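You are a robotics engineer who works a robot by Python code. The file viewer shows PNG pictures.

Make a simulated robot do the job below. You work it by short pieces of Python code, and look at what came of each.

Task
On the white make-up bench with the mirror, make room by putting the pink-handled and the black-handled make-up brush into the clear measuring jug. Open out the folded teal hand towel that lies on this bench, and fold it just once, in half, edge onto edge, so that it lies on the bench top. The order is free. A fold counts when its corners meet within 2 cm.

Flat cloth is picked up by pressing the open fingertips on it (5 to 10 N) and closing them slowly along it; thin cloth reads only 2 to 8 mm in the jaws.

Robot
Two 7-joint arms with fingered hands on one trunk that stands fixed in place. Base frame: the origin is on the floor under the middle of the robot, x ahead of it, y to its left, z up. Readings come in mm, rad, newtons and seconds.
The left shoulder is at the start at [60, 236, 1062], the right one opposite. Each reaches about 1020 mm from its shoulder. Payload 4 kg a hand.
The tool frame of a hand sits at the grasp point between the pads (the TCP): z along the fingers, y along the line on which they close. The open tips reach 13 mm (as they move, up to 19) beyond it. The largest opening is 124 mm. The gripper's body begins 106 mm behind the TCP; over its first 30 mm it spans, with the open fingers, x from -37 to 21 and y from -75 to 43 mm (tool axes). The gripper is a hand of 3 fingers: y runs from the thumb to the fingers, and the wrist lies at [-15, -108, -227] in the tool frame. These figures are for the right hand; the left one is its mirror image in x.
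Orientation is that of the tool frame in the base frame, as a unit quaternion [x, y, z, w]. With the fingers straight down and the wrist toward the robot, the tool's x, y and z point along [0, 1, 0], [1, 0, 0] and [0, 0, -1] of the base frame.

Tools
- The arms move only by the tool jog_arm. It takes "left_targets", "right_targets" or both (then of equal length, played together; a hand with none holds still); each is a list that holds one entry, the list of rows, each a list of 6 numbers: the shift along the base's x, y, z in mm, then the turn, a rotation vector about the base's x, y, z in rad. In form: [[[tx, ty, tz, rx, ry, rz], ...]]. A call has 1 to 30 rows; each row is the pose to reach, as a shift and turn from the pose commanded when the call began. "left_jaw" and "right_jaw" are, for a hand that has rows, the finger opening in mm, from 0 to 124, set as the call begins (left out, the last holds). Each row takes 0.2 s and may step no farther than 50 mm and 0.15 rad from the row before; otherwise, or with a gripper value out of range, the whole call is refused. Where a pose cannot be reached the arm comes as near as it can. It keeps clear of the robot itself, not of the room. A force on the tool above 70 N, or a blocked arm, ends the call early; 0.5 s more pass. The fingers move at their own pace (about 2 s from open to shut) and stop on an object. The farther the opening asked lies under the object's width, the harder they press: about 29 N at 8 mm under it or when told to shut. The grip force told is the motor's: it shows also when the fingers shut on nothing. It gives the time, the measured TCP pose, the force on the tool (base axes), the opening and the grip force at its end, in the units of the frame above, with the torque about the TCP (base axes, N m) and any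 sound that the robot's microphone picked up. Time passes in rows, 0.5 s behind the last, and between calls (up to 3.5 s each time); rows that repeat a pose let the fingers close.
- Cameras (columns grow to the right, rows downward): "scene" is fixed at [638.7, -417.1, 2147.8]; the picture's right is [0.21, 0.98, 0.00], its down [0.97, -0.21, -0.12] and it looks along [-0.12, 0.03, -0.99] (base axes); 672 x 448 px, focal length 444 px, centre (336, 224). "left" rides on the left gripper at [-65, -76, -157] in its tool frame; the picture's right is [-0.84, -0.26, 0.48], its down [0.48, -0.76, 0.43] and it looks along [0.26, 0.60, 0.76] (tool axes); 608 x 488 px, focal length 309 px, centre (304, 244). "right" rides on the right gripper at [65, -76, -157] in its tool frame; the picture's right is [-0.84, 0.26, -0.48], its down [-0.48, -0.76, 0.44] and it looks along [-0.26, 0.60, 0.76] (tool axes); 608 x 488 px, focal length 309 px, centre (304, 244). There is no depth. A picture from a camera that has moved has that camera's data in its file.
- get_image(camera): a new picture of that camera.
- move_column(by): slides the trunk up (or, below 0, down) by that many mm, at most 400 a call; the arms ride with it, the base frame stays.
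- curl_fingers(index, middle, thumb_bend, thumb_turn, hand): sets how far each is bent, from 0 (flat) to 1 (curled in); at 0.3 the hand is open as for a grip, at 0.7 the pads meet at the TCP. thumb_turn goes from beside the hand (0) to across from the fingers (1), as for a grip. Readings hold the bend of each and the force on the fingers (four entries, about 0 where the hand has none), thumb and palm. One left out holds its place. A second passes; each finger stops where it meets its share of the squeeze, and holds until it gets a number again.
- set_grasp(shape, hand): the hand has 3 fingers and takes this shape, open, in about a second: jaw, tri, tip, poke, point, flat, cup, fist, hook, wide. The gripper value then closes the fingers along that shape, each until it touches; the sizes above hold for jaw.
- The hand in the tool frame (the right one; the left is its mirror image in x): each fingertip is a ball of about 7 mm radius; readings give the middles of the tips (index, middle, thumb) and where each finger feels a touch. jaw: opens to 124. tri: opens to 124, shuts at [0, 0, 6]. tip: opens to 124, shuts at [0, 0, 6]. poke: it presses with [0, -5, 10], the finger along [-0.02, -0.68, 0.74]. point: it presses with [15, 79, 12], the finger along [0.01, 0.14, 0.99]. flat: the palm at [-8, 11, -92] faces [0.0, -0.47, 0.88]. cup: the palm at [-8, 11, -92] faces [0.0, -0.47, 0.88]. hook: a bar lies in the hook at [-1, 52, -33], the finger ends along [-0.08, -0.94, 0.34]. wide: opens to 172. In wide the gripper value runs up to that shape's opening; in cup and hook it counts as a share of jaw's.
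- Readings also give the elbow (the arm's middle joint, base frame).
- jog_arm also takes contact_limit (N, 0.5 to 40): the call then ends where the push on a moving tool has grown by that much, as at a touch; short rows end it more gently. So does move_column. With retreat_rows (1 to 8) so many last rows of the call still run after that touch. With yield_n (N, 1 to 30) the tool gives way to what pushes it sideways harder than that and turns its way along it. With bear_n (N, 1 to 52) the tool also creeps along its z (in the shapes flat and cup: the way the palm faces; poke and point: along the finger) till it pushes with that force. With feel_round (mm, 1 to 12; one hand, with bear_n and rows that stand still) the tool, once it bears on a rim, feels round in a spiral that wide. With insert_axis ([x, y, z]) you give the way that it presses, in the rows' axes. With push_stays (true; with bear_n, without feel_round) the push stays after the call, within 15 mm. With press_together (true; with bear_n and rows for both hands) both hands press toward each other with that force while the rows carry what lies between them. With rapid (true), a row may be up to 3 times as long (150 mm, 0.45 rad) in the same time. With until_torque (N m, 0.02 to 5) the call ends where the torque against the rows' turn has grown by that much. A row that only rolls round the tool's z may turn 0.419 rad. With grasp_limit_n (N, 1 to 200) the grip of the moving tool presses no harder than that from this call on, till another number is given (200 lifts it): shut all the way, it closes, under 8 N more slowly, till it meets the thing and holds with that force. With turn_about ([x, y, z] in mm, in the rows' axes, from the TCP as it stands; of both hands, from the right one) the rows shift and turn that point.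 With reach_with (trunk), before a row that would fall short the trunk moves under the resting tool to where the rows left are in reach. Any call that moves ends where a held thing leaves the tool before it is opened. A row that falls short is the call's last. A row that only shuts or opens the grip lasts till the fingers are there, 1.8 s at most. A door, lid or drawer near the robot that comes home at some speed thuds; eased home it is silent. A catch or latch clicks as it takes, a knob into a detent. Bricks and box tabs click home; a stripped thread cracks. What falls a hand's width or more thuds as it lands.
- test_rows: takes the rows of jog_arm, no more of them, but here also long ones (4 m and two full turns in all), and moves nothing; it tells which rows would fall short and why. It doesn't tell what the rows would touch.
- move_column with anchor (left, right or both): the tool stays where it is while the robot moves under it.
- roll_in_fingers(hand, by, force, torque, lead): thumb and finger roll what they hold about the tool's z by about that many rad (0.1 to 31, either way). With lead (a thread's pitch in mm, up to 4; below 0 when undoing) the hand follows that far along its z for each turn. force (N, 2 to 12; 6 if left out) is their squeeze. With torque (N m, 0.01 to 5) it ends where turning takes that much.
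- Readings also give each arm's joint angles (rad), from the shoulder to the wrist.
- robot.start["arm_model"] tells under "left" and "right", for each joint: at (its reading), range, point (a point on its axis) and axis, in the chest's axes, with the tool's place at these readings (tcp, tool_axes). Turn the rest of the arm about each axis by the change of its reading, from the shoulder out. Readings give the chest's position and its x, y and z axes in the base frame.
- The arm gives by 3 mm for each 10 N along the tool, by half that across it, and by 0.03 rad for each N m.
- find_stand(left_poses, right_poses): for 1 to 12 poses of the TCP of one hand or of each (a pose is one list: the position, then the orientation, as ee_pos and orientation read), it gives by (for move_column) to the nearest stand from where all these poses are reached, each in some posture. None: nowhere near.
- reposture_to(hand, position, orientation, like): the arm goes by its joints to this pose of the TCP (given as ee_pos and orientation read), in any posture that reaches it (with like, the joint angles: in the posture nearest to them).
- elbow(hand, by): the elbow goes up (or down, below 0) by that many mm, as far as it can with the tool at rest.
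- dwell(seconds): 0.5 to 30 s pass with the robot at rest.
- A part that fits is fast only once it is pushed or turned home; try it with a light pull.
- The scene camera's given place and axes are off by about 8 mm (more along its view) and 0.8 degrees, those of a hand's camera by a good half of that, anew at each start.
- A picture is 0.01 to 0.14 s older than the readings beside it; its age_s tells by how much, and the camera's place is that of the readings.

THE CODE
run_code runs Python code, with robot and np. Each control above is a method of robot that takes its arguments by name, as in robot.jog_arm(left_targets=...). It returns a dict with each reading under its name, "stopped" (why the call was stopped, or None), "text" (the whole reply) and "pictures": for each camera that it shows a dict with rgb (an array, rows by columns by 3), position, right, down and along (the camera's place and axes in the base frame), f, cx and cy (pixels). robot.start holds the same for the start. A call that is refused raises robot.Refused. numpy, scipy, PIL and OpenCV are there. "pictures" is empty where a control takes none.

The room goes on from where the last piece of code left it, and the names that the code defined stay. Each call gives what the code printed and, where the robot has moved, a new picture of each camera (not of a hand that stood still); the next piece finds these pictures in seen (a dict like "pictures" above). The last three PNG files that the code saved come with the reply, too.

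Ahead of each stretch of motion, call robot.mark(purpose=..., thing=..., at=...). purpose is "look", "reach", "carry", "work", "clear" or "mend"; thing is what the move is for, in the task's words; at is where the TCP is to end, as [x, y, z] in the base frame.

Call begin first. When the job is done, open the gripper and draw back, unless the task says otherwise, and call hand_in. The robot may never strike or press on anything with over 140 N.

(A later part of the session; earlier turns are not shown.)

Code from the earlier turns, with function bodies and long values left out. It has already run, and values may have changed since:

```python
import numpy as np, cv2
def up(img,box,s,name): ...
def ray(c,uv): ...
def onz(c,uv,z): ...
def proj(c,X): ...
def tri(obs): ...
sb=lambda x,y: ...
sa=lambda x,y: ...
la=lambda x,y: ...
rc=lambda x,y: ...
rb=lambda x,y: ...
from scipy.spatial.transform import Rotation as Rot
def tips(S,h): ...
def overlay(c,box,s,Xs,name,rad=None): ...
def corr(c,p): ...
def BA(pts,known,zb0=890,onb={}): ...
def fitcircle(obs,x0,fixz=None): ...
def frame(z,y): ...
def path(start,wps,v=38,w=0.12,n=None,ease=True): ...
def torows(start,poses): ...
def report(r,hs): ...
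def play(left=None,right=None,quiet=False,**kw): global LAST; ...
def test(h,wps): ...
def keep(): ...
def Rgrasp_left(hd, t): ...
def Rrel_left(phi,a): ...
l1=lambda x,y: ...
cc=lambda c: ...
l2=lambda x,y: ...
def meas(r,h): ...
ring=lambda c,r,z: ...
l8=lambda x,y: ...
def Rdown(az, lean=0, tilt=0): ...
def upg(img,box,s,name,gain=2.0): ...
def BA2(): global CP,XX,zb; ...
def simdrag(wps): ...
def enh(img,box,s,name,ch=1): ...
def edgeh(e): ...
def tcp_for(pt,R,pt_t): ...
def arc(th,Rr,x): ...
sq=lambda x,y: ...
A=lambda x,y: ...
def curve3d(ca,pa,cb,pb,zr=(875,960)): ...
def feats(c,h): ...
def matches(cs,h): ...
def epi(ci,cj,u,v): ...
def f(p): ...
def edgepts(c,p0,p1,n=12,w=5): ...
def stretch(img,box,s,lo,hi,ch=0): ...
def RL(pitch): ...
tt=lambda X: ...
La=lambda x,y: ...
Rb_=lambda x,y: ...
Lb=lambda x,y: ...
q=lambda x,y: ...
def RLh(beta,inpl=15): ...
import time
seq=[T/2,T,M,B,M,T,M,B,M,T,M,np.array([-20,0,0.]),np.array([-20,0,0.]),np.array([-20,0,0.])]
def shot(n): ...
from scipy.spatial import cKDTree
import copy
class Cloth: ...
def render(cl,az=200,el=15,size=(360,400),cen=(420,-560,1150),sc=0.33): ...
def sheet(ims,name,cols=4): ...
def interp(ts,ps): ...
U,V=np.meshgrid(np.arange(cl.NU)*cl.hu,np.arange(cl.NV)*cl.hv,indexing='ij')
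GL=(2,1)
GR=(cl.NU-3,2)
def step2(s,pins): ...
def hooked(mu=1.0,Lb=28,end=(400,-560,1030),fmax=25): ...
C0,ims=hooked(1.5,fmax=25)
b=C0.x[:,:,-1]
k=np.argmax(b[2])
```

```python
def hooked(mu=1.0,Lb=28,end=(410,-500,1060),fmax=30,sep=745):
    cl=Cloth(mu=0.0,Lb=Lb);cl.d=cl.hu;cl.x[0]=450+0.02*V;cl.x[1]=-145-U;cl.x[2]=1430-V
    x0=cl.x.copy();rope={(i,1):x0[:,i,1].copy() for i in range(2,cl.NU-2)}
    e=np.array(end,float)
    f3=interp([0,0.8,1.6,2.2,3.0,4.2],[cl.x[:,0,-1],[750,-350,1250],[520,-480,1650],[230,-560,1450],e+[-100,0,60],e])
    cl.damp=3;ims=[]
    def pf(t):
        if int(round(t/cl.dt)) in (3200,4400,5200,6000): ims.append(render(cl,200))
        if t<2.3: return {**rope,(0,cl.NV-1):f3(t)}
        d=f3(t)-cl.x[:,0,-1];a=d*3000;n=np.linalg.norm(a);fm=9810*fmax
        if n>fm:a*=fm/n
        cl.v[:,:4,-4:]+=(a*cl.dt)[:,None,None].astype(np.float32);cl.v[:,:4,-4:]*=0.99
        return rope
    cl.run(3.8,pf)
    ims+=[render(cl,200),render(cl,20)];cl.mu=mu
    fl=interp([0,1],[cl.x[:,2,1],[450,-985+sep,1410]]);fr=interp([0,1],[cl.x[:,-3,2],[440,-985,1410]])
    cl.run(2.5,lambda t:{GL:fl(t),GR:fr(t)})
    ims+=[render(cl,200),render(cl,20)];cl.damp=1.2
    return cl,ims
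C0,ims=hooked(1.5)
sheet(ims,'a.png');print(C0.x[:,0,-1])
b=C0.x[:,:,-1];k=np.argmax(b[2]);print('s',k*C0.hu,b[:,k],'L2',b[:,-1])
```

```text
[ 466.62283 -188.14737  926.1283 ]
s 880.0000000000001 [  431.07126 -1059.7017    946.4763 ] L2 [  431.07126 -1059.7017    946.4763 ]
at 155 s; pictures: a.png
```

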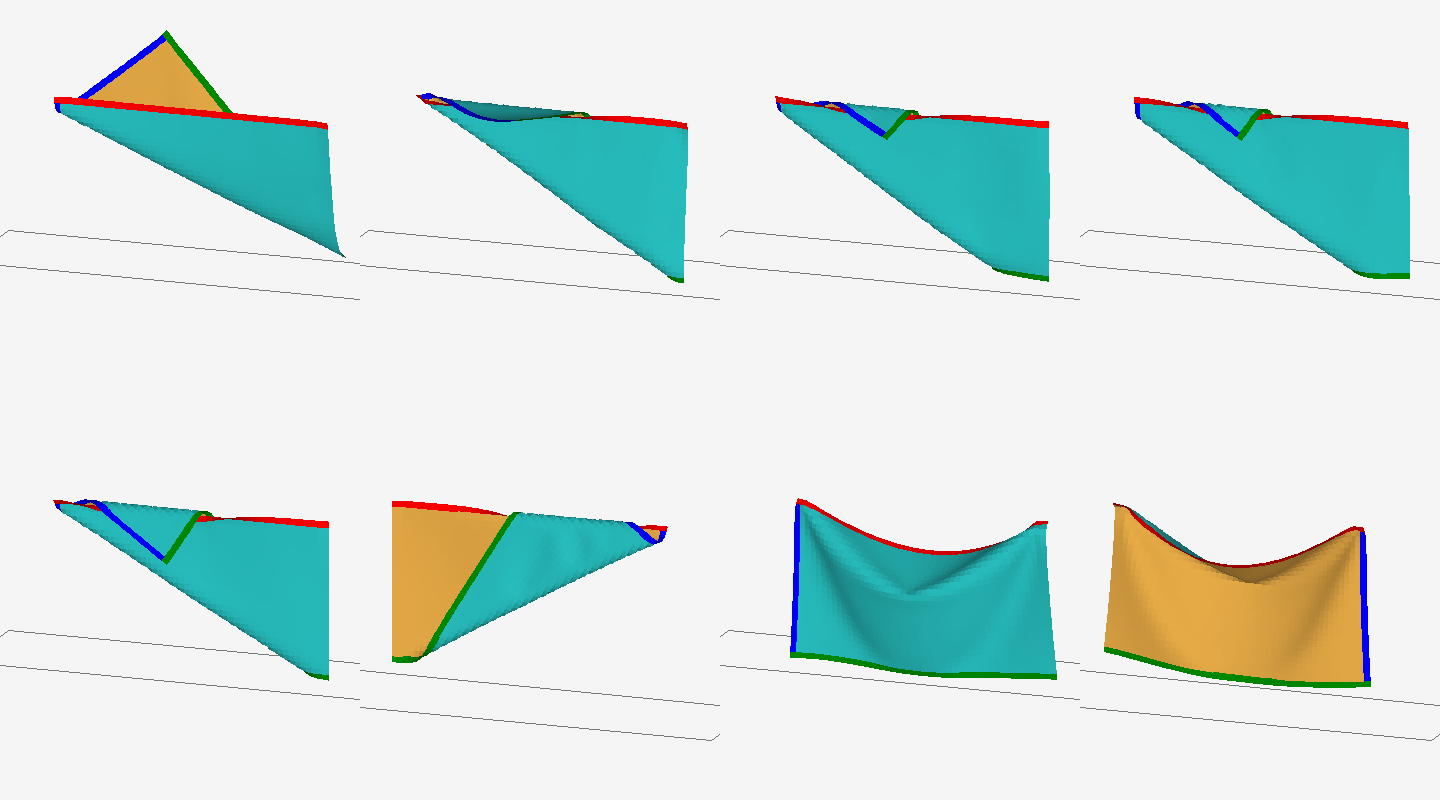

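```python
def hooked(mu=1.0,Lb=28,end=(410,-500,1060),fmax=45,sep=745):
    cl=Cloth(mu=0.0,Lb=Lb);cl.d=cl.hu;cl.x[0]=450+0.02*V;cl.x[1]=-145-U;cl.x[2]=1430-V
    x0=cl.x.copy();rope={(i,1):x0[:,i,1].copy() for i in range(2,cl.NU-2)}
    e=np.array(end,float)
    f3=interp([0,0.8,1.6,2.2,3.0,4.2],[cl.x[:,0,-1],[750,-350,1250],[520,-480,1650],[230,-560,1450],e+[-100,0,60],e])
    cl.damp=3;ims=[]
    def pf(t):
        if t<2.3: return {**rope,(0,cl.NV-1):f3(t)}
        d=f3(t)-cl.x[:,0,-1];a=d*3000;n=np.linalg.norm(a);fm=9810*fmax
        if n>fm:a*=fm/n
        cl.v[:,:4,-4:]+=(a*cl.dt)[:,None,None].astype(np.float32);cl.v[:,:4,-4:]*=0.99
        return rope
    cl.run(3.8,pf)
    ims+=[render(cl,200),render(cl,20)];cl.mu=mu;cl.damp=10
    fl=interp([0,1],[cl.x[:,2,1],[450,-985+sep,1410]]);fr=interp([0,1],[cl.x[:,-3,2],[440,-985,1410]])
    cl.run(0.5,lambda t:{GL:fl(t),GR:fr(t)});ims+=[render(cl,200),render(cl,20)]
    cl.run(1.0,lambda t:{GL:fl(t+.5),GR:fr(t+.5)});ims+=[render(cl,200),render(cl,20)];cl.damp=1.2
    cl.run(1.5,lambda t:{GL:fl(9),GR:fr(9)})
    ims+=[render(cl,200),render(cl,20)]
    return cl,ims
C0,ims=hooked(2.0)
sheet(ims,'a.png');print(C0.x[:,0,-1])
b=C0.x[:,:,-1];k=np.argmax(b[2]);print('s',k*C0.hu,b[:,k],'L2',b[:,-1])
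```

```text
[ 355.9365  -540.88684 1169.7058 ]
s 211.20000000000002 [ 459.9168 -678.1857 1264.3458] L2 [  429.98117 -1079.2932    949.7857 ]
at 155 s; pictures: a.png
```

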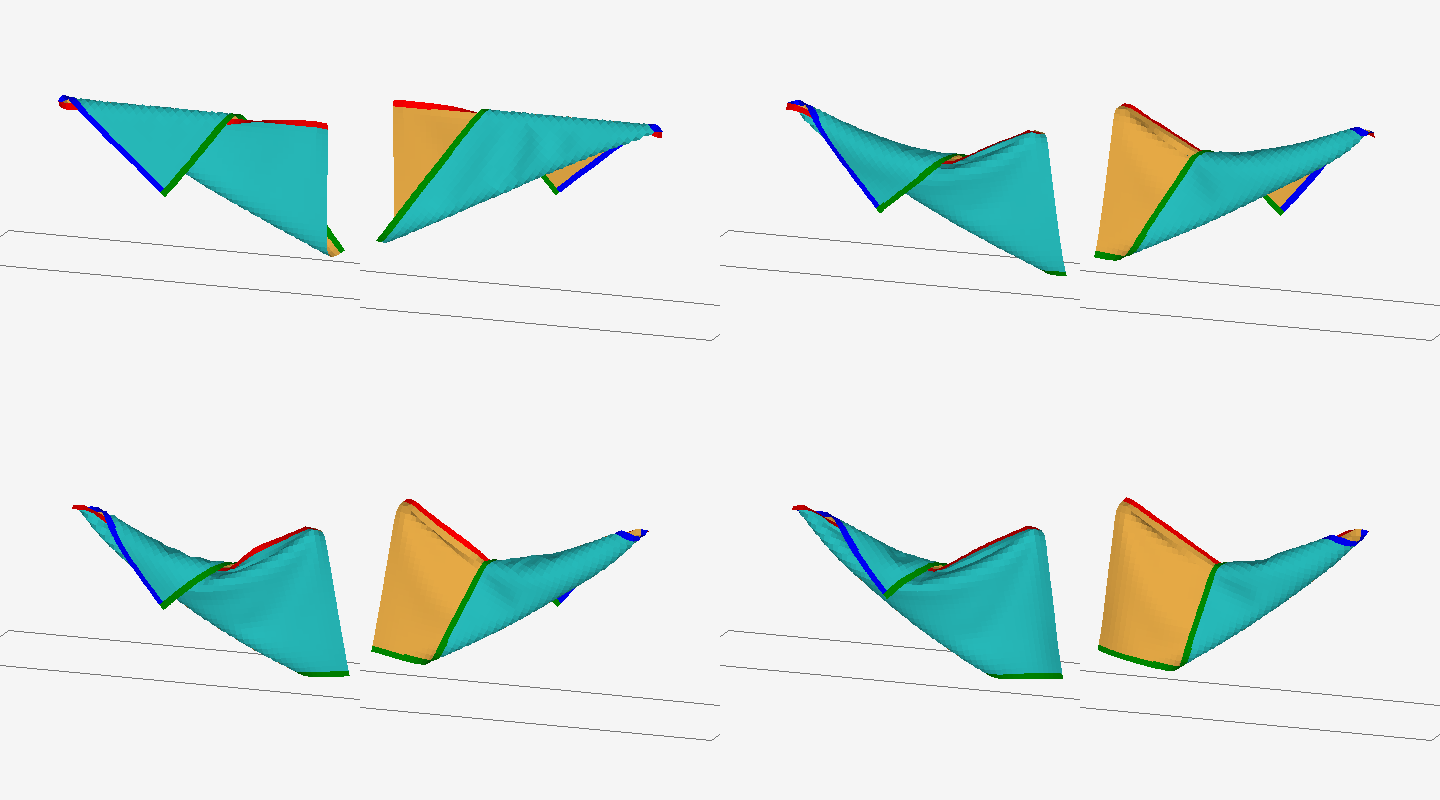

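```python
def step3(s,pins):
        x=s.x;dt=s.dt;a=np.zeros_like(x);kb=9810*s.Lb**3/s.hu**4
        c=(x[:,2:]-2*x[:,1:-1]+x[:,:-2])*kb+(s.v[:,2:]-2*s.v[:,1:-1]+s.v[:,:-2])*8;a[:,2:]-=c;a[:,1:-1]+=2*c;a[:,:-2]-=c
        c=(x[:,:,2:]-2*x[:,:,1:-1]+x[:,:,:-2])*kb+(s.v[:,:,2:]-2*s.v[:,:,1:-1]+s.v[:,:,:-2])*8;a[:,:,2:]-=c;a[:,:,1:-1]+=2*c;a[:,:,:-2]-=c
        c=(x[:,1:,1:]-x[:,1:,:-1]-x[:,:-1,1:]+x[:,:-1,:-1])*kb*2;a[:,1:,1:]-=c;a[:,1:,:-1]+=c;a[:,:-1,1:]+=c;a[:,:-1,:-1]-=c
        a[2]-=9810
        X=x.reshape(3,-1);VV=s.v.reshape(3,-1);A_=a.reshape(3,-1);N=X.shape[1]
        if s.k%12==0 or not hasattr(s,'key'):
            p=cKDTree(X.T).query_pairs(s.d+4,output_type='ndarray');i,j=p[:,0],p[:,1]
            m=(np.abs(i//s.NV-j//s.NV)>1)|(np.abs(i%s.NV-j%s.NV)>1);key=np.sort(i[m]*N+j[m]);xi=np.zeros((3,len(key)))
            if hasattr(s,'key') and len(s.key) and len(key):
                q=np.minimum(np.searchsorted(s.key,key),len(s.key)-1);ok=s.key[q]==key;xi[:,ok]=s.xi[:,q[ok]]
            s.key=key;s.xi=xi;s.pairs=(key//N,key%N)
        i,j=s.pairs;K=1.5e5
        if len(i):
            d=X[:,j]-X[:,i];n=np.sqrt((d*d).sum(0))+1e-6;m=n<s.d;s.xi[:,~m]=0
            if m.any():
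                i=i[m];j=j[m];n=n[m];d=d[:,m]/n;rv=VV[:,j]-VV[:,i];vn=(rv*d).sum(0);fn=np.maximum(0,K*(s.d-n)-80*vn);vt=rv-d*vn
                xi=s.xi[:,m]+vt*dt;xi-=d*(xi*d).sum(0);ft=-K*0.6*xi-50*vt;nt=np.sqrt((ft*ft).sum(0))+1e-9;sc=np.minimum(1,s.mu*fn/nt);ft*=sc;s.xi[:,m]=xi*sc
                c=d*fn+ft
                for q in range(3): A_[q]+=np.bincount(j,c[q],N)-np.bincount(i,c[q],N)
        s.v=s.v*(1-s.damp*dt)+a*dt;x0=x;x=x+s.v*dt
        def pin():
            for (i,j),p in pins.items(): x[:,i,j]=p
        pin()
        for A,B,l,k in s.cons:
            A=(slice(None),)+A;B=(slice(None),)+B
            d=x[B]-x[A];n=np.sqrt((d*d).sum(0));d*=(0.5*k*(1-l/n));x[A]+=d;x[B]-=d
            if k==1 and len(pins)<20: pin()
        X=x.reshape(3,-1);X0=x0.reshape(3,-1)
        pz=884-X[2];px=X[0]-447;m=(pz>0)&(px>0)&(pz<60)
        if m.any():
            top=m&(pz<=px);fr=m&(pz>px)
            X[0,fr]=447
            rel=X[:2,top]-X0[:2,top];rn=np.sqrt((rel*rel).sum(0))+1e-9
            X[:2,top]-=rel*np.minimum(1,s.mub*pz[top]/rn);X[2,top]=884
        pin()
        s.v=(x-x0)/dt;s.x=x;s.t+=dt;s.k+=1
Cloth.step=step3
_init=Cloth.__init__
def init2(s,*a,**k):
    _init(s,*a,**k);s.x=s.x.astype(float);s.v=s.v.astype(float)
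Cloth.__init__=init2
t0=time.time();C0,ims=hooked(1.0,fmax=40);print(time.time()-t0)
sheet(ims,'a.png');print(C0.x[:,0,-1])
b=C0.x[:,:,-1];k=np.argmax(b[2]);print('s',k*C0.hu,b[:,k],'L2',b[:,-1])
```

```text
26.65026831626892
[ 396.13179028 -491.91959746 1028.94736762]
s 123.20000000000002 [ 453.02644774 -581.59141903 1075.59887456] L2 [  445.9892129  -1064.04702862   946.41200341]
at 155 s; pictures: a.png
```

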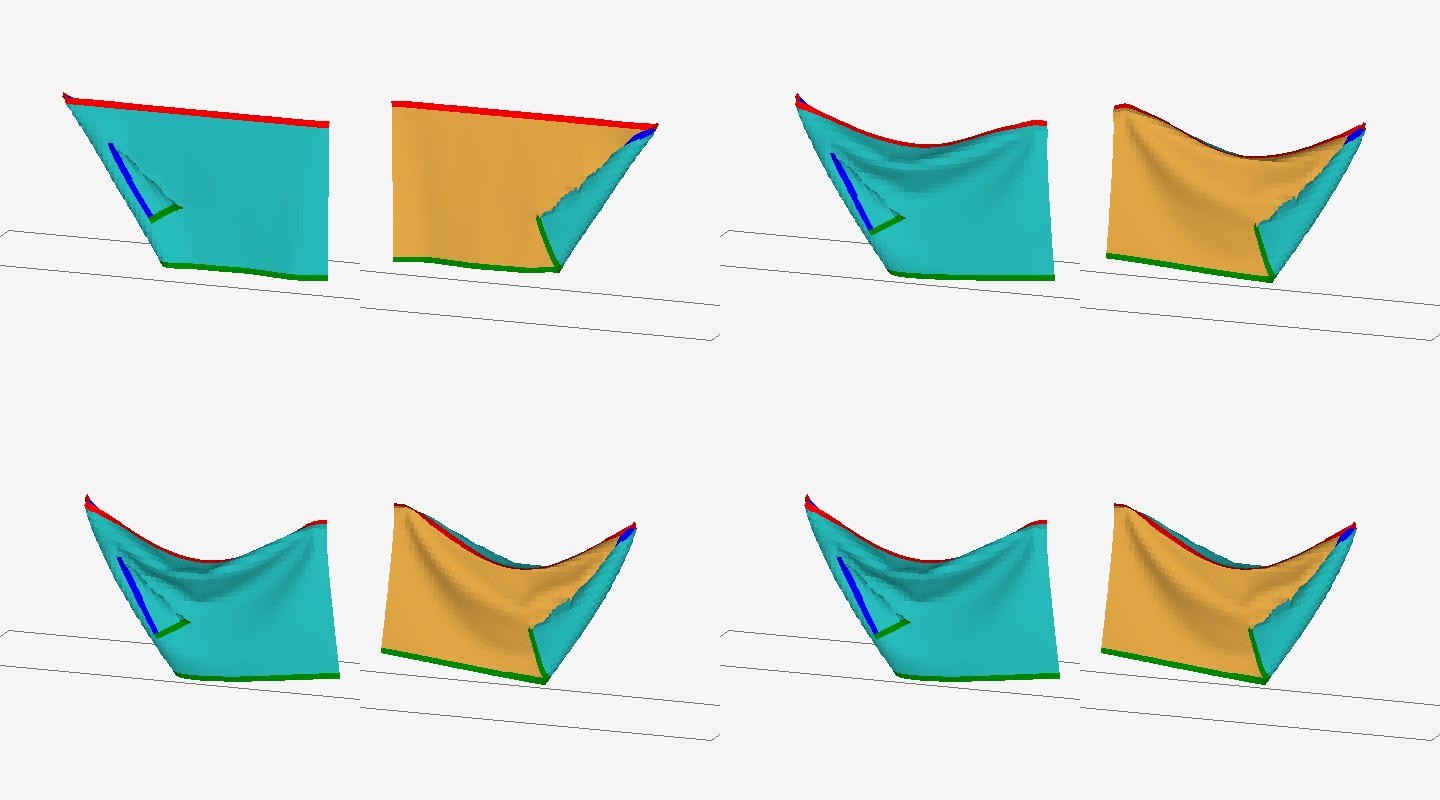

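```python
consts=tuple(8e5 if c==1.5e5 else (200 if c==80 else (150 if c==50 else c)) for c in step3.__code__.co_consts)
step3.__code__=step3.__code__.replace(co_consts=consts)
def setup(Lb=28,end=(410,-500,1060),fmax=45):
    Cloth.step=step2
    cl=Cloth(mu=0.0,Lb=Lb);cl.d=cl.hu;cl.x[0]=450+0.02*V;cl.x[1]=-145-U;cl.x[2]=1430-V
    x0=cl.x.copy();rope={(i,1):x0[:,i,1].copy() for i in range(2,cl.NU-2)}
    e=np.array(end,float)
    f3=interp([0,0.8,1.6,2.2,3.0,4.2],[cl.x[:,0,-1],[750,-350,1250],[520,-480,1650],[230,-560,1450],e+[-100,0,60],e])
    cl.damp=3
    def pf(t):
        if t<2.3: return {**rope,(0,cl.NV-1):f3(t)}
        d=f3(t)-cl.x[:,0,-1];a=d*3000;n=np.linalg.norm(a);fm=9810*fmax
        if n>fm:a*=fm/n
        cl.v[:,:4,-4:]+=(a*cl.dt)[:,None,None];cl.v[:,:4,-4:]*=0.99
        return rope
    cl.run(3.8,pf);Cloth.step=step3
    return cl
def settle(cl,mu,sep=745):
    cl=copy.deepcopy(cl);cl.mu=mu;cl.damp=10;ims=[]
    fl=interp([0,1],[cl.x[:,2,1],[450,-985+sep,1410]]);fr=interp([0,1],[cl.x[:,-3,2],[440,-985,1410]])
    cl.run(1.2,lambda t:{GL:fl(t),GR:fr(t)});ims+=[render(cl,200),render(cl,20)];cl.damp=1.2
    cl.run(2,lambda t:{GL:fl(9),GR:fr(9)})
    ims+=[render(cl,200),render(cl,20)]
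    b=cl.x[:,:,-1];k=np.argmax(b[2]);print('s',k*cl.hu,b[:,k],'L2',b[:,-1],'L3',b[:,0])
    return cl,ims
CS=setup()
Ca,i1=settle(CS,0.6);Cb,i2=settle(CS,1.2)
sheet(i1+i2,'a.png')
```

```text
s 352.0 [ 454.76074343 -767.40799642 1281.75981662] L2 [  472.8150244  -1101.06862875   957.31014461] L3 [ 409.4801838  -508.56260437 1084.62209789]
s 369.6 [ 456.44802222 -783.04698141 1287.7124076 ] L2 [  474.86517153 -1101.21064586   958.15694776] L3 [ 406.99525496 -507.81070969 1081.57263396]
at 155 s; pictures: a.png
```

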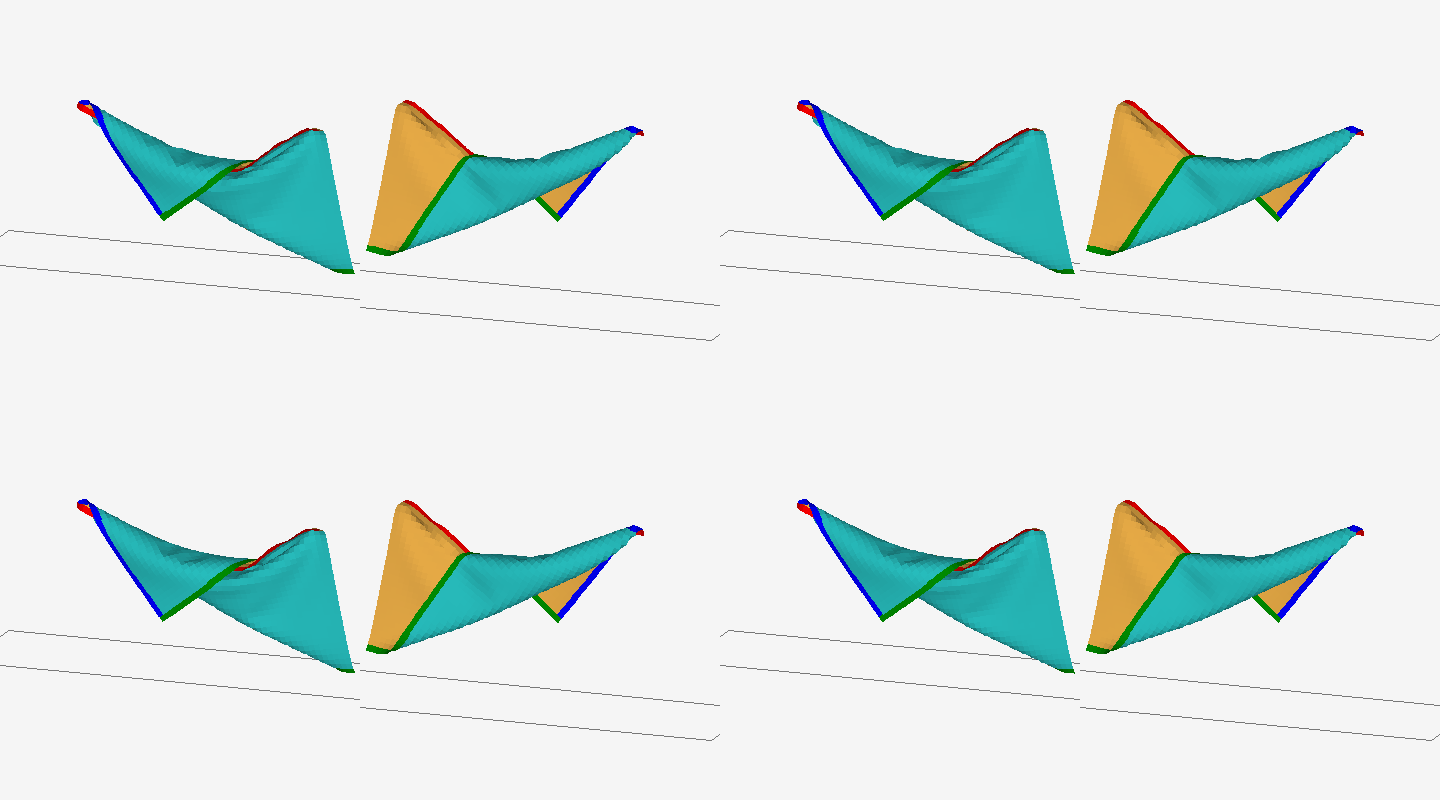

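```python
def sflap(cl):
    b=cl.x[:,:,-1];k=np.argmax(b[2]);return k*cl.hu
H0=copy.deepcopy(Ca);H0.mu=0.0;H0.damp=8
gl=H0.x[:,2,1].copy();gr=H0.x[:,-3,2].copy()
for k in range(60):
    H0.run(0.05,lambda t:{GL:gl,GR:gr})
    if sflap(H0)<=270: break
H0.mu=0.8;H0.run(1.0,lambda t:{GL:gl,GR:gr});H0.damp=1.2;H0.run(0.5,lambda t:{GL:gl,GR:gr})
b=H0.x[:,:,-1];print(k,sflap(H0),b[:,np.argmax(b[2])],b[:,0],b[:,-1])
def lag(f,T,tau=0.11):
    tt=np.arange(0,T+0.01,0.0005);u=np.array([f(t) for t in tt]);from scipy.signal import lfilter
    a=0.0005/tau;y=u-u[0]
    for _ in range(2): y=lfilter([a],[1,a-1],y,axis=0)
    y+=u[0];return lambda t:y[min(len(y)-1,int(t/0.0005))]
def trial(ts,Ls,Rs,base=None,extra=1.5,nshots=7,az=200,lin=False,mu=None):
    cl=copy.deepcopy(base or H0)
    if mu is not None: cl.mu=mu
    T=ts[-1]+extra;Ls=[cl.x[:,2,1].copy()]+list(Ls);Rs=[cl.x[:,-3,2].copy()]+list(Rs);ts=[0]+list(ts)
    if lin:
        mk=lambda P:(lambda t,P=np.array(P,float):np.array([np.interp(t,ts,P[:,q]) for q in range(3)]))
    else: mk=lambda P:interp(ts,P)
    fl=lag(mk(Ls),T);fr=lag(mk(Rs),T);ims=[];t0=0
    for k in range(nshots):
        cl.run(T/nshots,lambda t:{GL:fl(t0+t),GR:fr(t0+t)});t0+=T/nshots;ims.append(render(cl,az))
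    ims.append(render(cl,20));print('s',sflap(cl),'L3',np.round(cl.x[:,0,-1]))
    return cl,ims
_,i1=trial(0.2*np.arange(1,15),[gl+s for s in seq],[gr+s for s in seq],lin=True)
sheet(i1,'a.png')
```

```text
4 246.40000000000003 [ 463.26130357 -710.34337777 1266.5745029 ] [ 374.02824703 -550.30360834 1137.82401131] [  428.84576195 -1082.30304907   950.8094134 ]
s 193.60000000000002 L3 [ 334. -558. 1176.]
at 155 s; pictures: a.png
```

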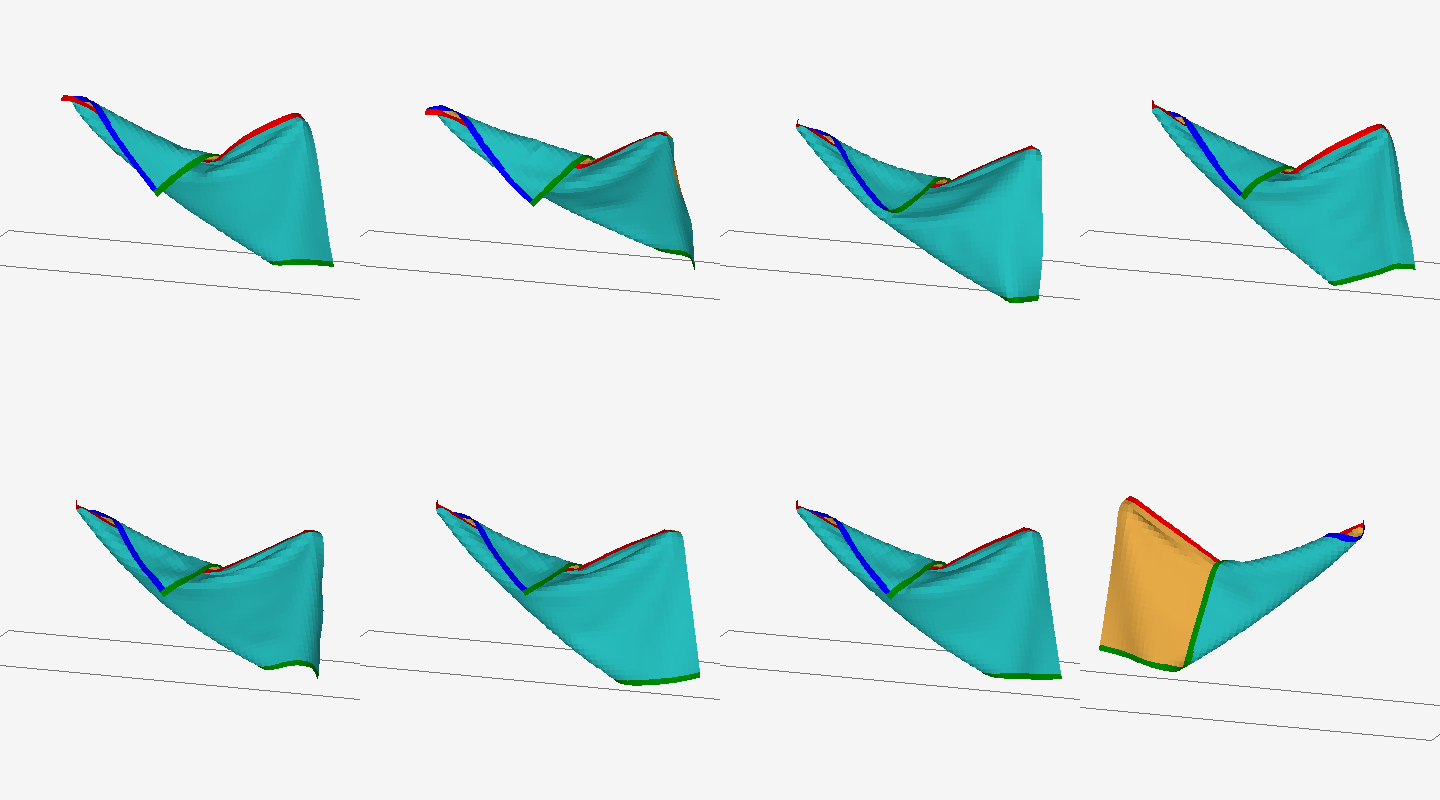

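```python
t0=time.time()
Lf=[450,-205,1410];Rf=[440,-985,1410]
_,iB=trial([2,3,5],[(400,-500,950),(380,-600,850),Lf],[(400,-850,1550),(400,-750,1570),Rf],extra=1)
_,iC=trial([2,2.5,4.5],[(400,-450,1500),(400,-450,1500),Lf],[(380,-600,1300),(380,-600,1300),Rf],extra=1)
sheet(iB+iC,'a.png');print(time.time()-t0)
```

```text
s 880.0000000000001 L3 [ 560. -185.  936.]
s 880.0000000000001 L3 [ 355. -177.  933.]
42.05491852760315
at 155 s; pictures: a.png
```

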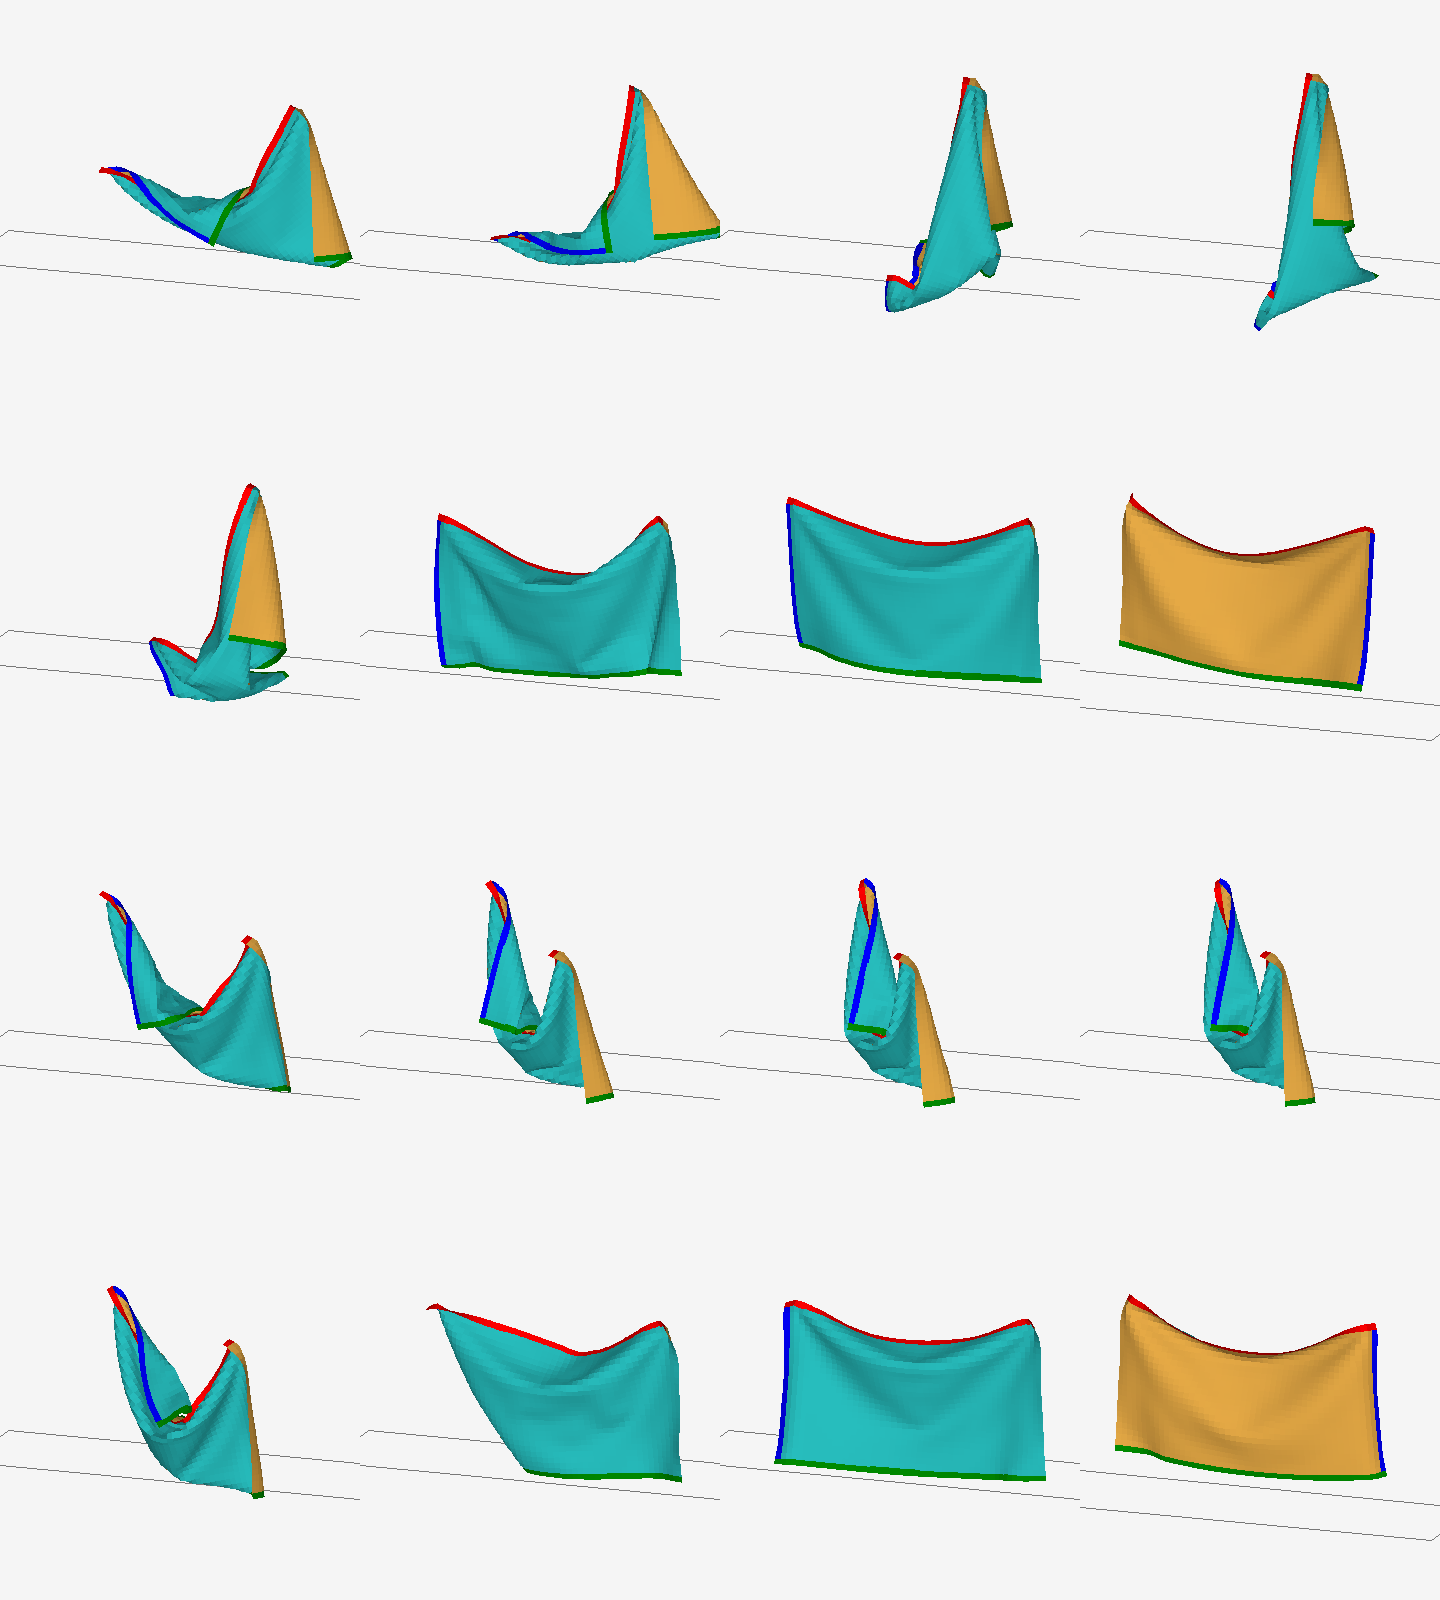

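```python
t0=time.time()
_,iA=trial([1.5,3,4,5,6,7.5],[(400,-380,1520),(420,-520,1570),(480,-560,1570),(580,-450,1540),(560,-330,1480),Lf],[(400,-800,1000),(380,-450,820),(330,-300,860),(220,-400,900),(200,-750,1050),Rf],extra=1)
_,iD=trial([1.5,3,4,6],[(400,-380,1520),(450,-480,1570),(580,-450,1560),Lf],[(400,-800,1000),(380,-560,820),(220,-560,900),Rf],extra=1)
sheet(iA+iD,'a.png');print(time.time()-t0)
```

```text
s 774.4000000000001 L3 [ 416. -342.  943.]
s 0.0 L3 [ 611. -220.  960.]
56.10957384109497
at 155 s; pictures: a.png
```

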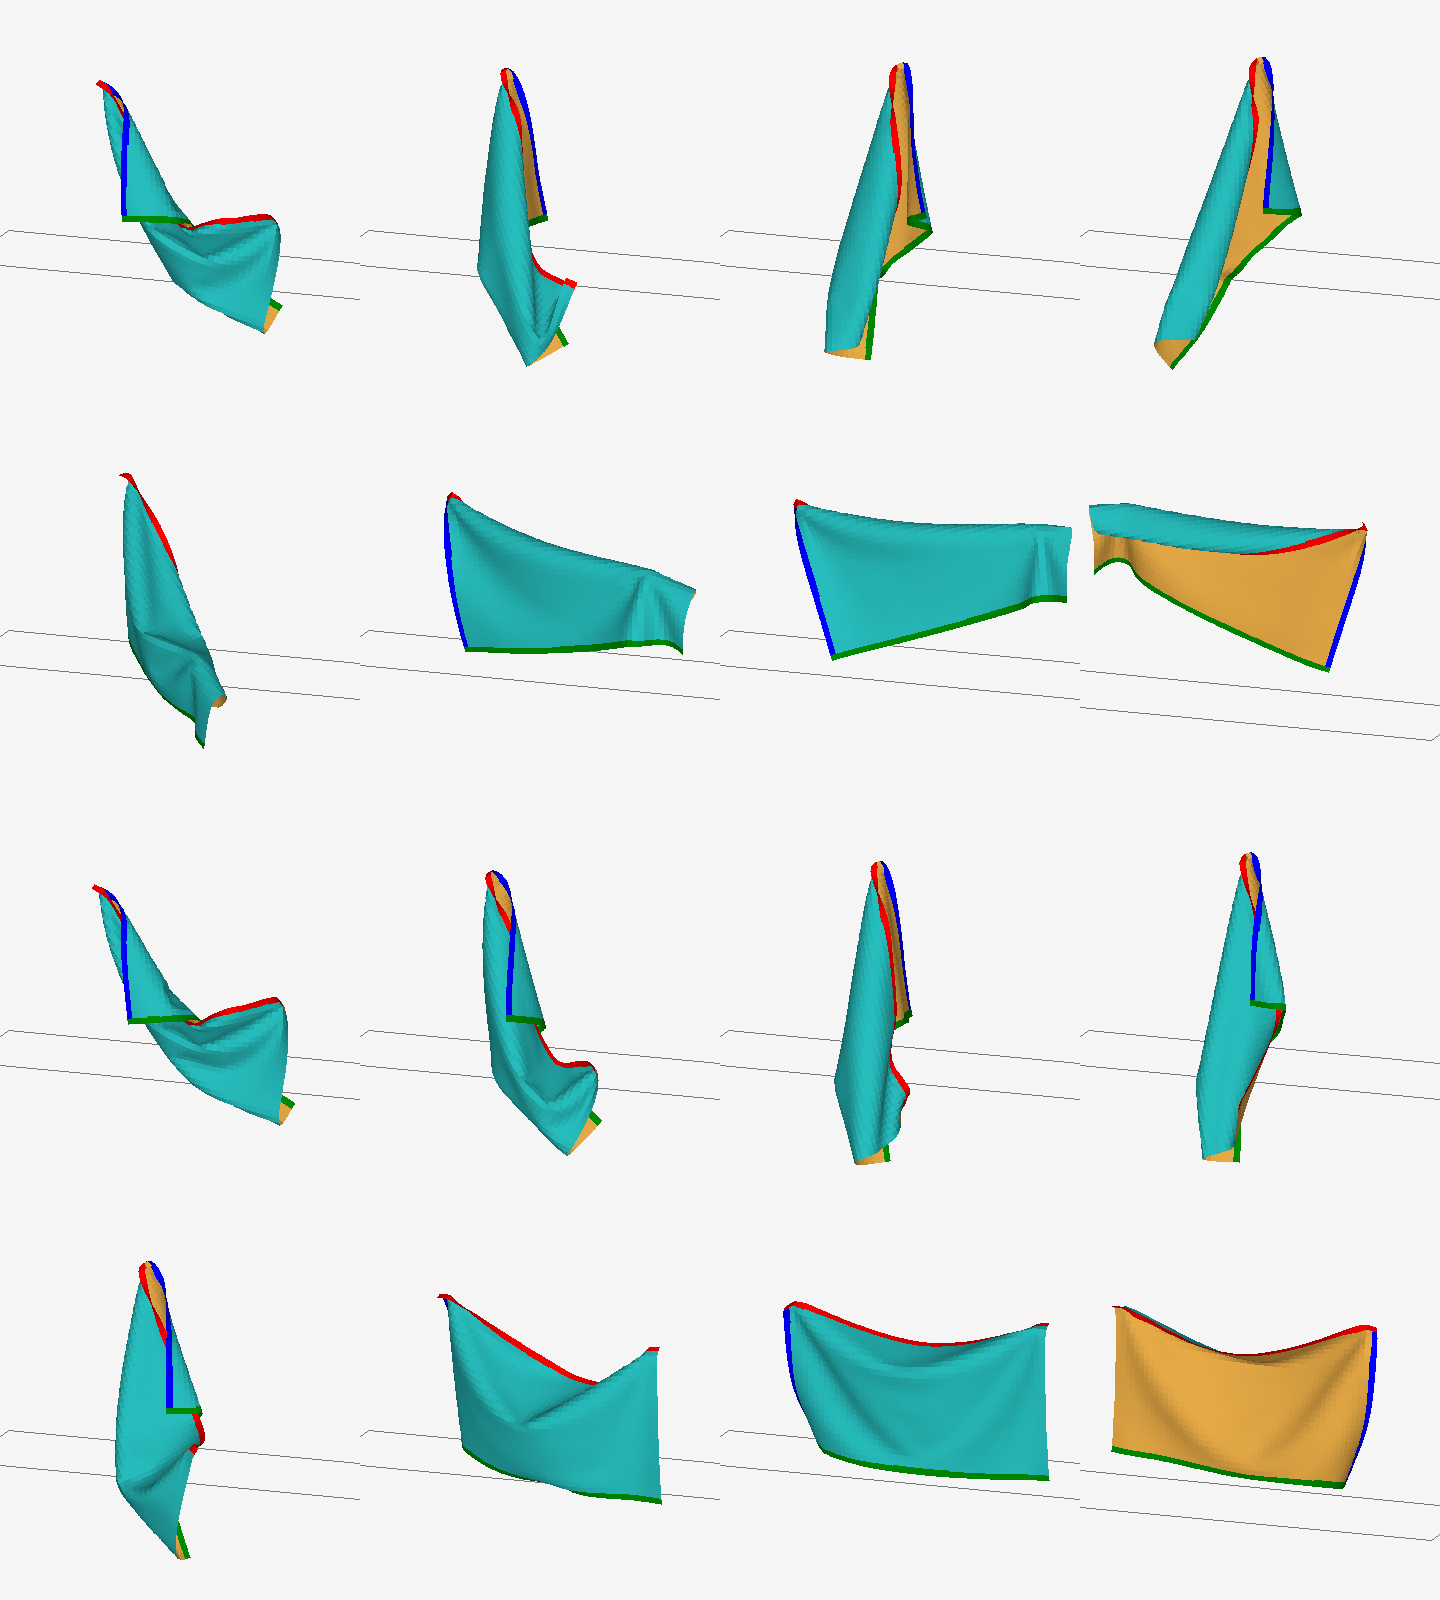

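```python
def variant(mu,Lb,base=None):
    cl=copy.deepcopy(base or H0);cl.mu=mu;cl.Lb=Lb;cl.damp=6;cl.run(0.8,lambda t:{GL:gl,GR:gr});cl.damp=1.2;return cl
H1=variant(1.5,20);print(sflap(H1))
t0=time.time();out=[]
for Lm,Rm in [((400,-450,1500),(380,-650,1300)),((420,-420,1550),(340,-640,1150)),((500,-420,1550),(280,-600,1150)),((380,-430,1350),(380,-680,1500))]:
    _,ii=trial([2,2.3,4.3],[Lm,Lm,Lf],[Rm,Rm,Rf],extra=0.8,base=H1);out+=[cv for cv in ii]
import cv2
sheet([cv2.resize(i,(180,200),interpolation=cv2.INTER_AREA) for i in out],'a.png',8);print(time.time()-t0)
```

```text
246.40000000000003
s 228.8 L3 [ 376. -538. 1159.]
s 88.0 L3 [ 355. -650. 1277.]
s 211.20000000000002 L3 [ 383. -568. 1172.]
s 228.8 L3 [ 386. -536. 1158.]
78.93829274177551
at 155 s; pictures: a.png
```

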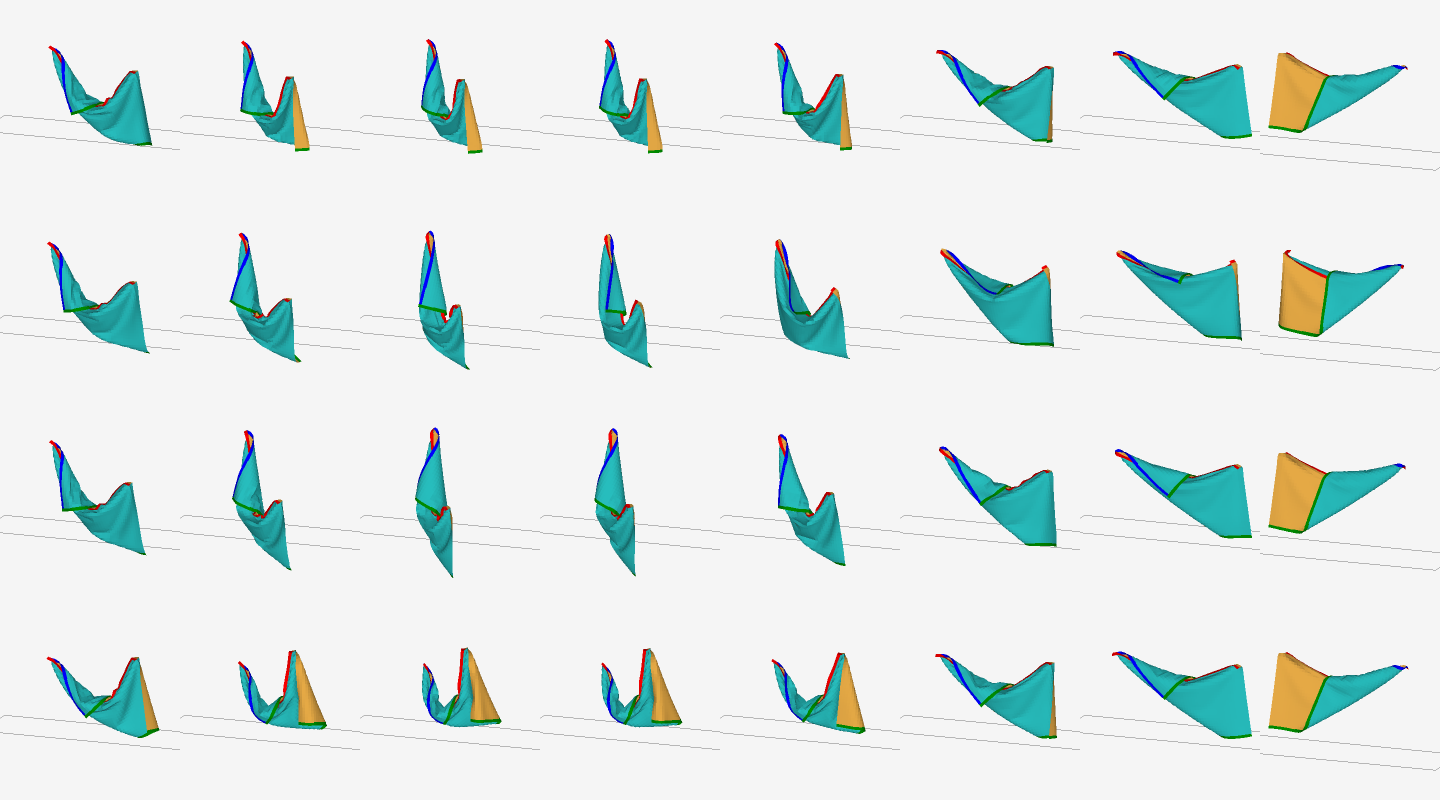

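```python
CL=[(2,1),(3,1),(2,0),(3,0),(2,2)];CLo=np.array([[0,-(i-2)*H0.hu,-(j-1)*H0.hv] for i,j in CL])
def clampify(cl):
    cl=copy.deepcopy(cl);p0=np.array([cl.x[:,i,j] for i,j in CL])-gl
    R0,_=Rot.align_vectors(p0[1:],CLo[1:]);print('clamp turn',np.round(R0.as_rotvec(),2));cl.damp=6
    def pf(t):
        R=Rot.from_rotvec(R0.as_rotvec()*max(0,1-t/0.6));q=gl+R.apply(CLo);return {**dict(zip(CL,q)),GR:gr}
    cl.run(1.2,pf);cl.damp=1.2;return cl
def trial2(ts,Ls,Rs,Ws,base,extra=0.8,nshots=7,az=200):
    cl=copy.deepcopy(base);T=ts[-1]+extra;ts=[0]+list(ts)
    fl=lag(interp(ts,[gl]+list(Ls)),T);fr=lag(interp(ts,[gr]+list(Rs)),T);fw=lag(interp(ts,[[0,0,0]]+[np.radians(w) for w in Ws]),T)
    tt=np.arange(0,T+0.01,0.0005);Mx=Rot.from_rotvec([fw(t) for t in tt]).as_matrix();ims=[];t0=0
    def pf(t):
        t+=t0;q=fl(t)+CLo@Mx[min(len(tt)-1,int(t/0.0005))].T;return {**dict(zip(CL,q)),GR:fr(t)}
    for k in range(nshots):
        cl.run(T/nshots,pf);t0+=T/nshots;ims.append(render(cl,az))
    ims.append(render(cl,20));print('s',sflap(cl),'L3',np.round(cl.x[:,0,-1]));return cl,ims
small=lambda out:[cv2.resize(i,(180,200),interpolation=cv2.INTER_AREA) for i in out]
K1=clampify(H1);print(sflap(K1))
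out=[]
for Lm,Rm,W in [((400,-430,1560),(360,-630,1050),(0,0,0)),((400,-430,1560),(360,-630,1050),(0,0,70)),((400,-430,1560),(360,-630,900),(0,0,0)),((400,-430,1560),(360,-630,900),(0,0,70))]:
    _,ii=trial2([2.2,2.5,4.7],[Lm,Lm,Lf],[Rm,Rm,Rf],[W,W,(0,0,0)],K1);out+=ii
sheet(small(out),'a.png',8)
```

```text
clamp turn [ 0.52 -1.41 -0.41]
228.8
s 0.0 L3 [ 440. -634. 1306.]
s 0.0 L3 [ 331. -238.  957.]
s 52.800000000000004 L3 [ 398. -640. 1297.]
s 88.0 L3 [ 387. -641. 1287.]
at 155 s; pictures: a.png
```

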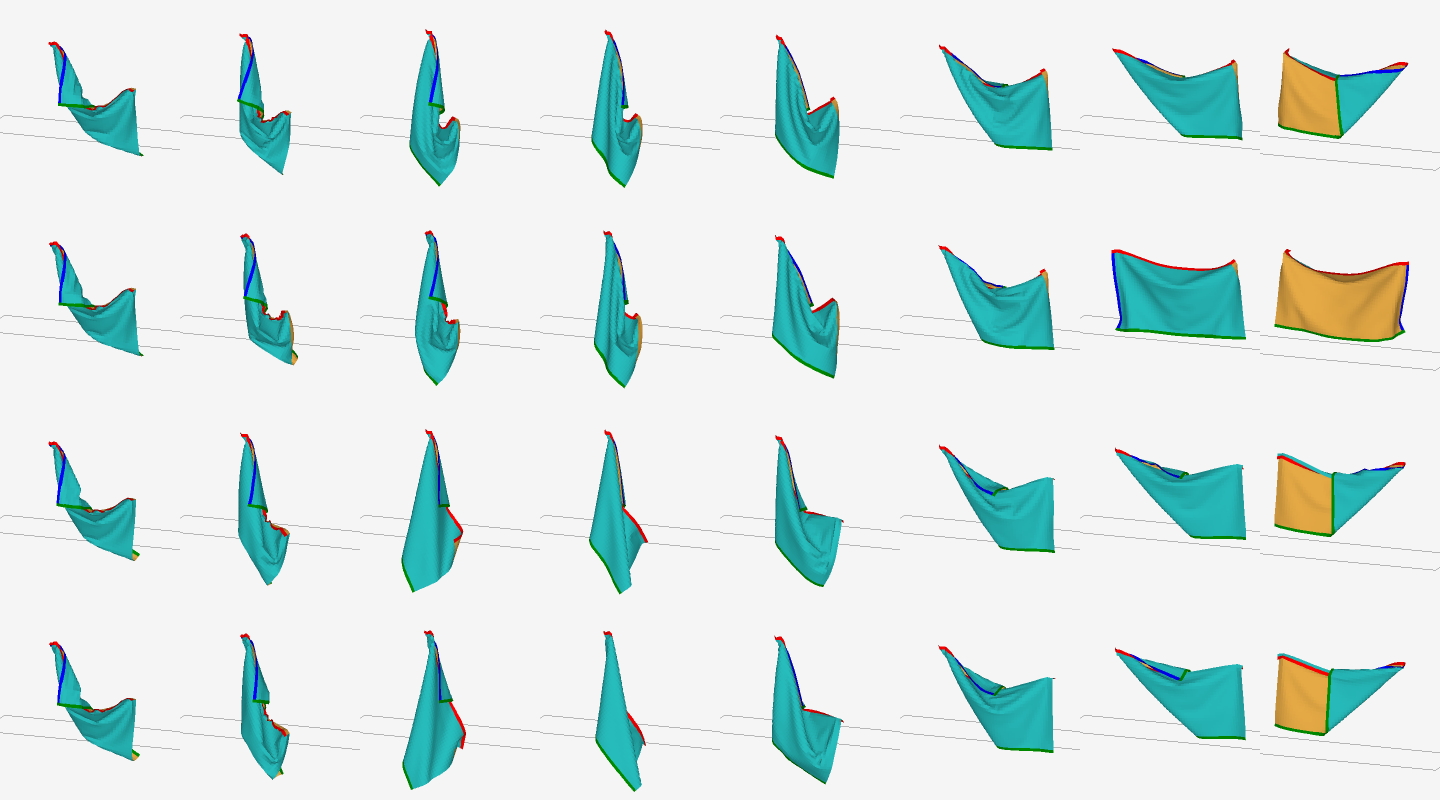

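```python
out=[];Z=(0,0,0)
V1=([2.0,2.4,3.6,5.6],[(400,-430,1560),(420,-430,1560),(580,-400,1540),Lf],[(380,-630,1050),(360,-620,1050),(230,-640,1080),Rf],[Z,Z,Z,Z])
V2=([2.0,2.4,3.6,5.6],[(330,-430,1560),(350,-430,1560),(580,-400,1540),Lf],[(470,-610,1050),(450,-600,1050),(230,-620,1080),Rf],[Z,Z,Z,Z])
V3=([2.0,2.4,3.6,5.6],[(400,-430,1560),(420,-430,1560),(580,-400,1540),Lf],[(380,-630,1050),(360,-620,1050),(230,-640,1080),Rf],[(0,0,20),(0,0,30),(0,0,50),Z])
for Vv in (V1,V2,V3):
    _,ii=trial2(*Vv,K1);out+=ii
sheet(small(out),'a.png',8)
```

```text
s 880.0000000000001 L3 [ 453. -164.  927.]
s 880.0000000000001 L3 [ 395. -194.  929.]
s 880.0000000000001 L3 [ 393. -208.  929.]
at 155 s; pictures: a.png
```

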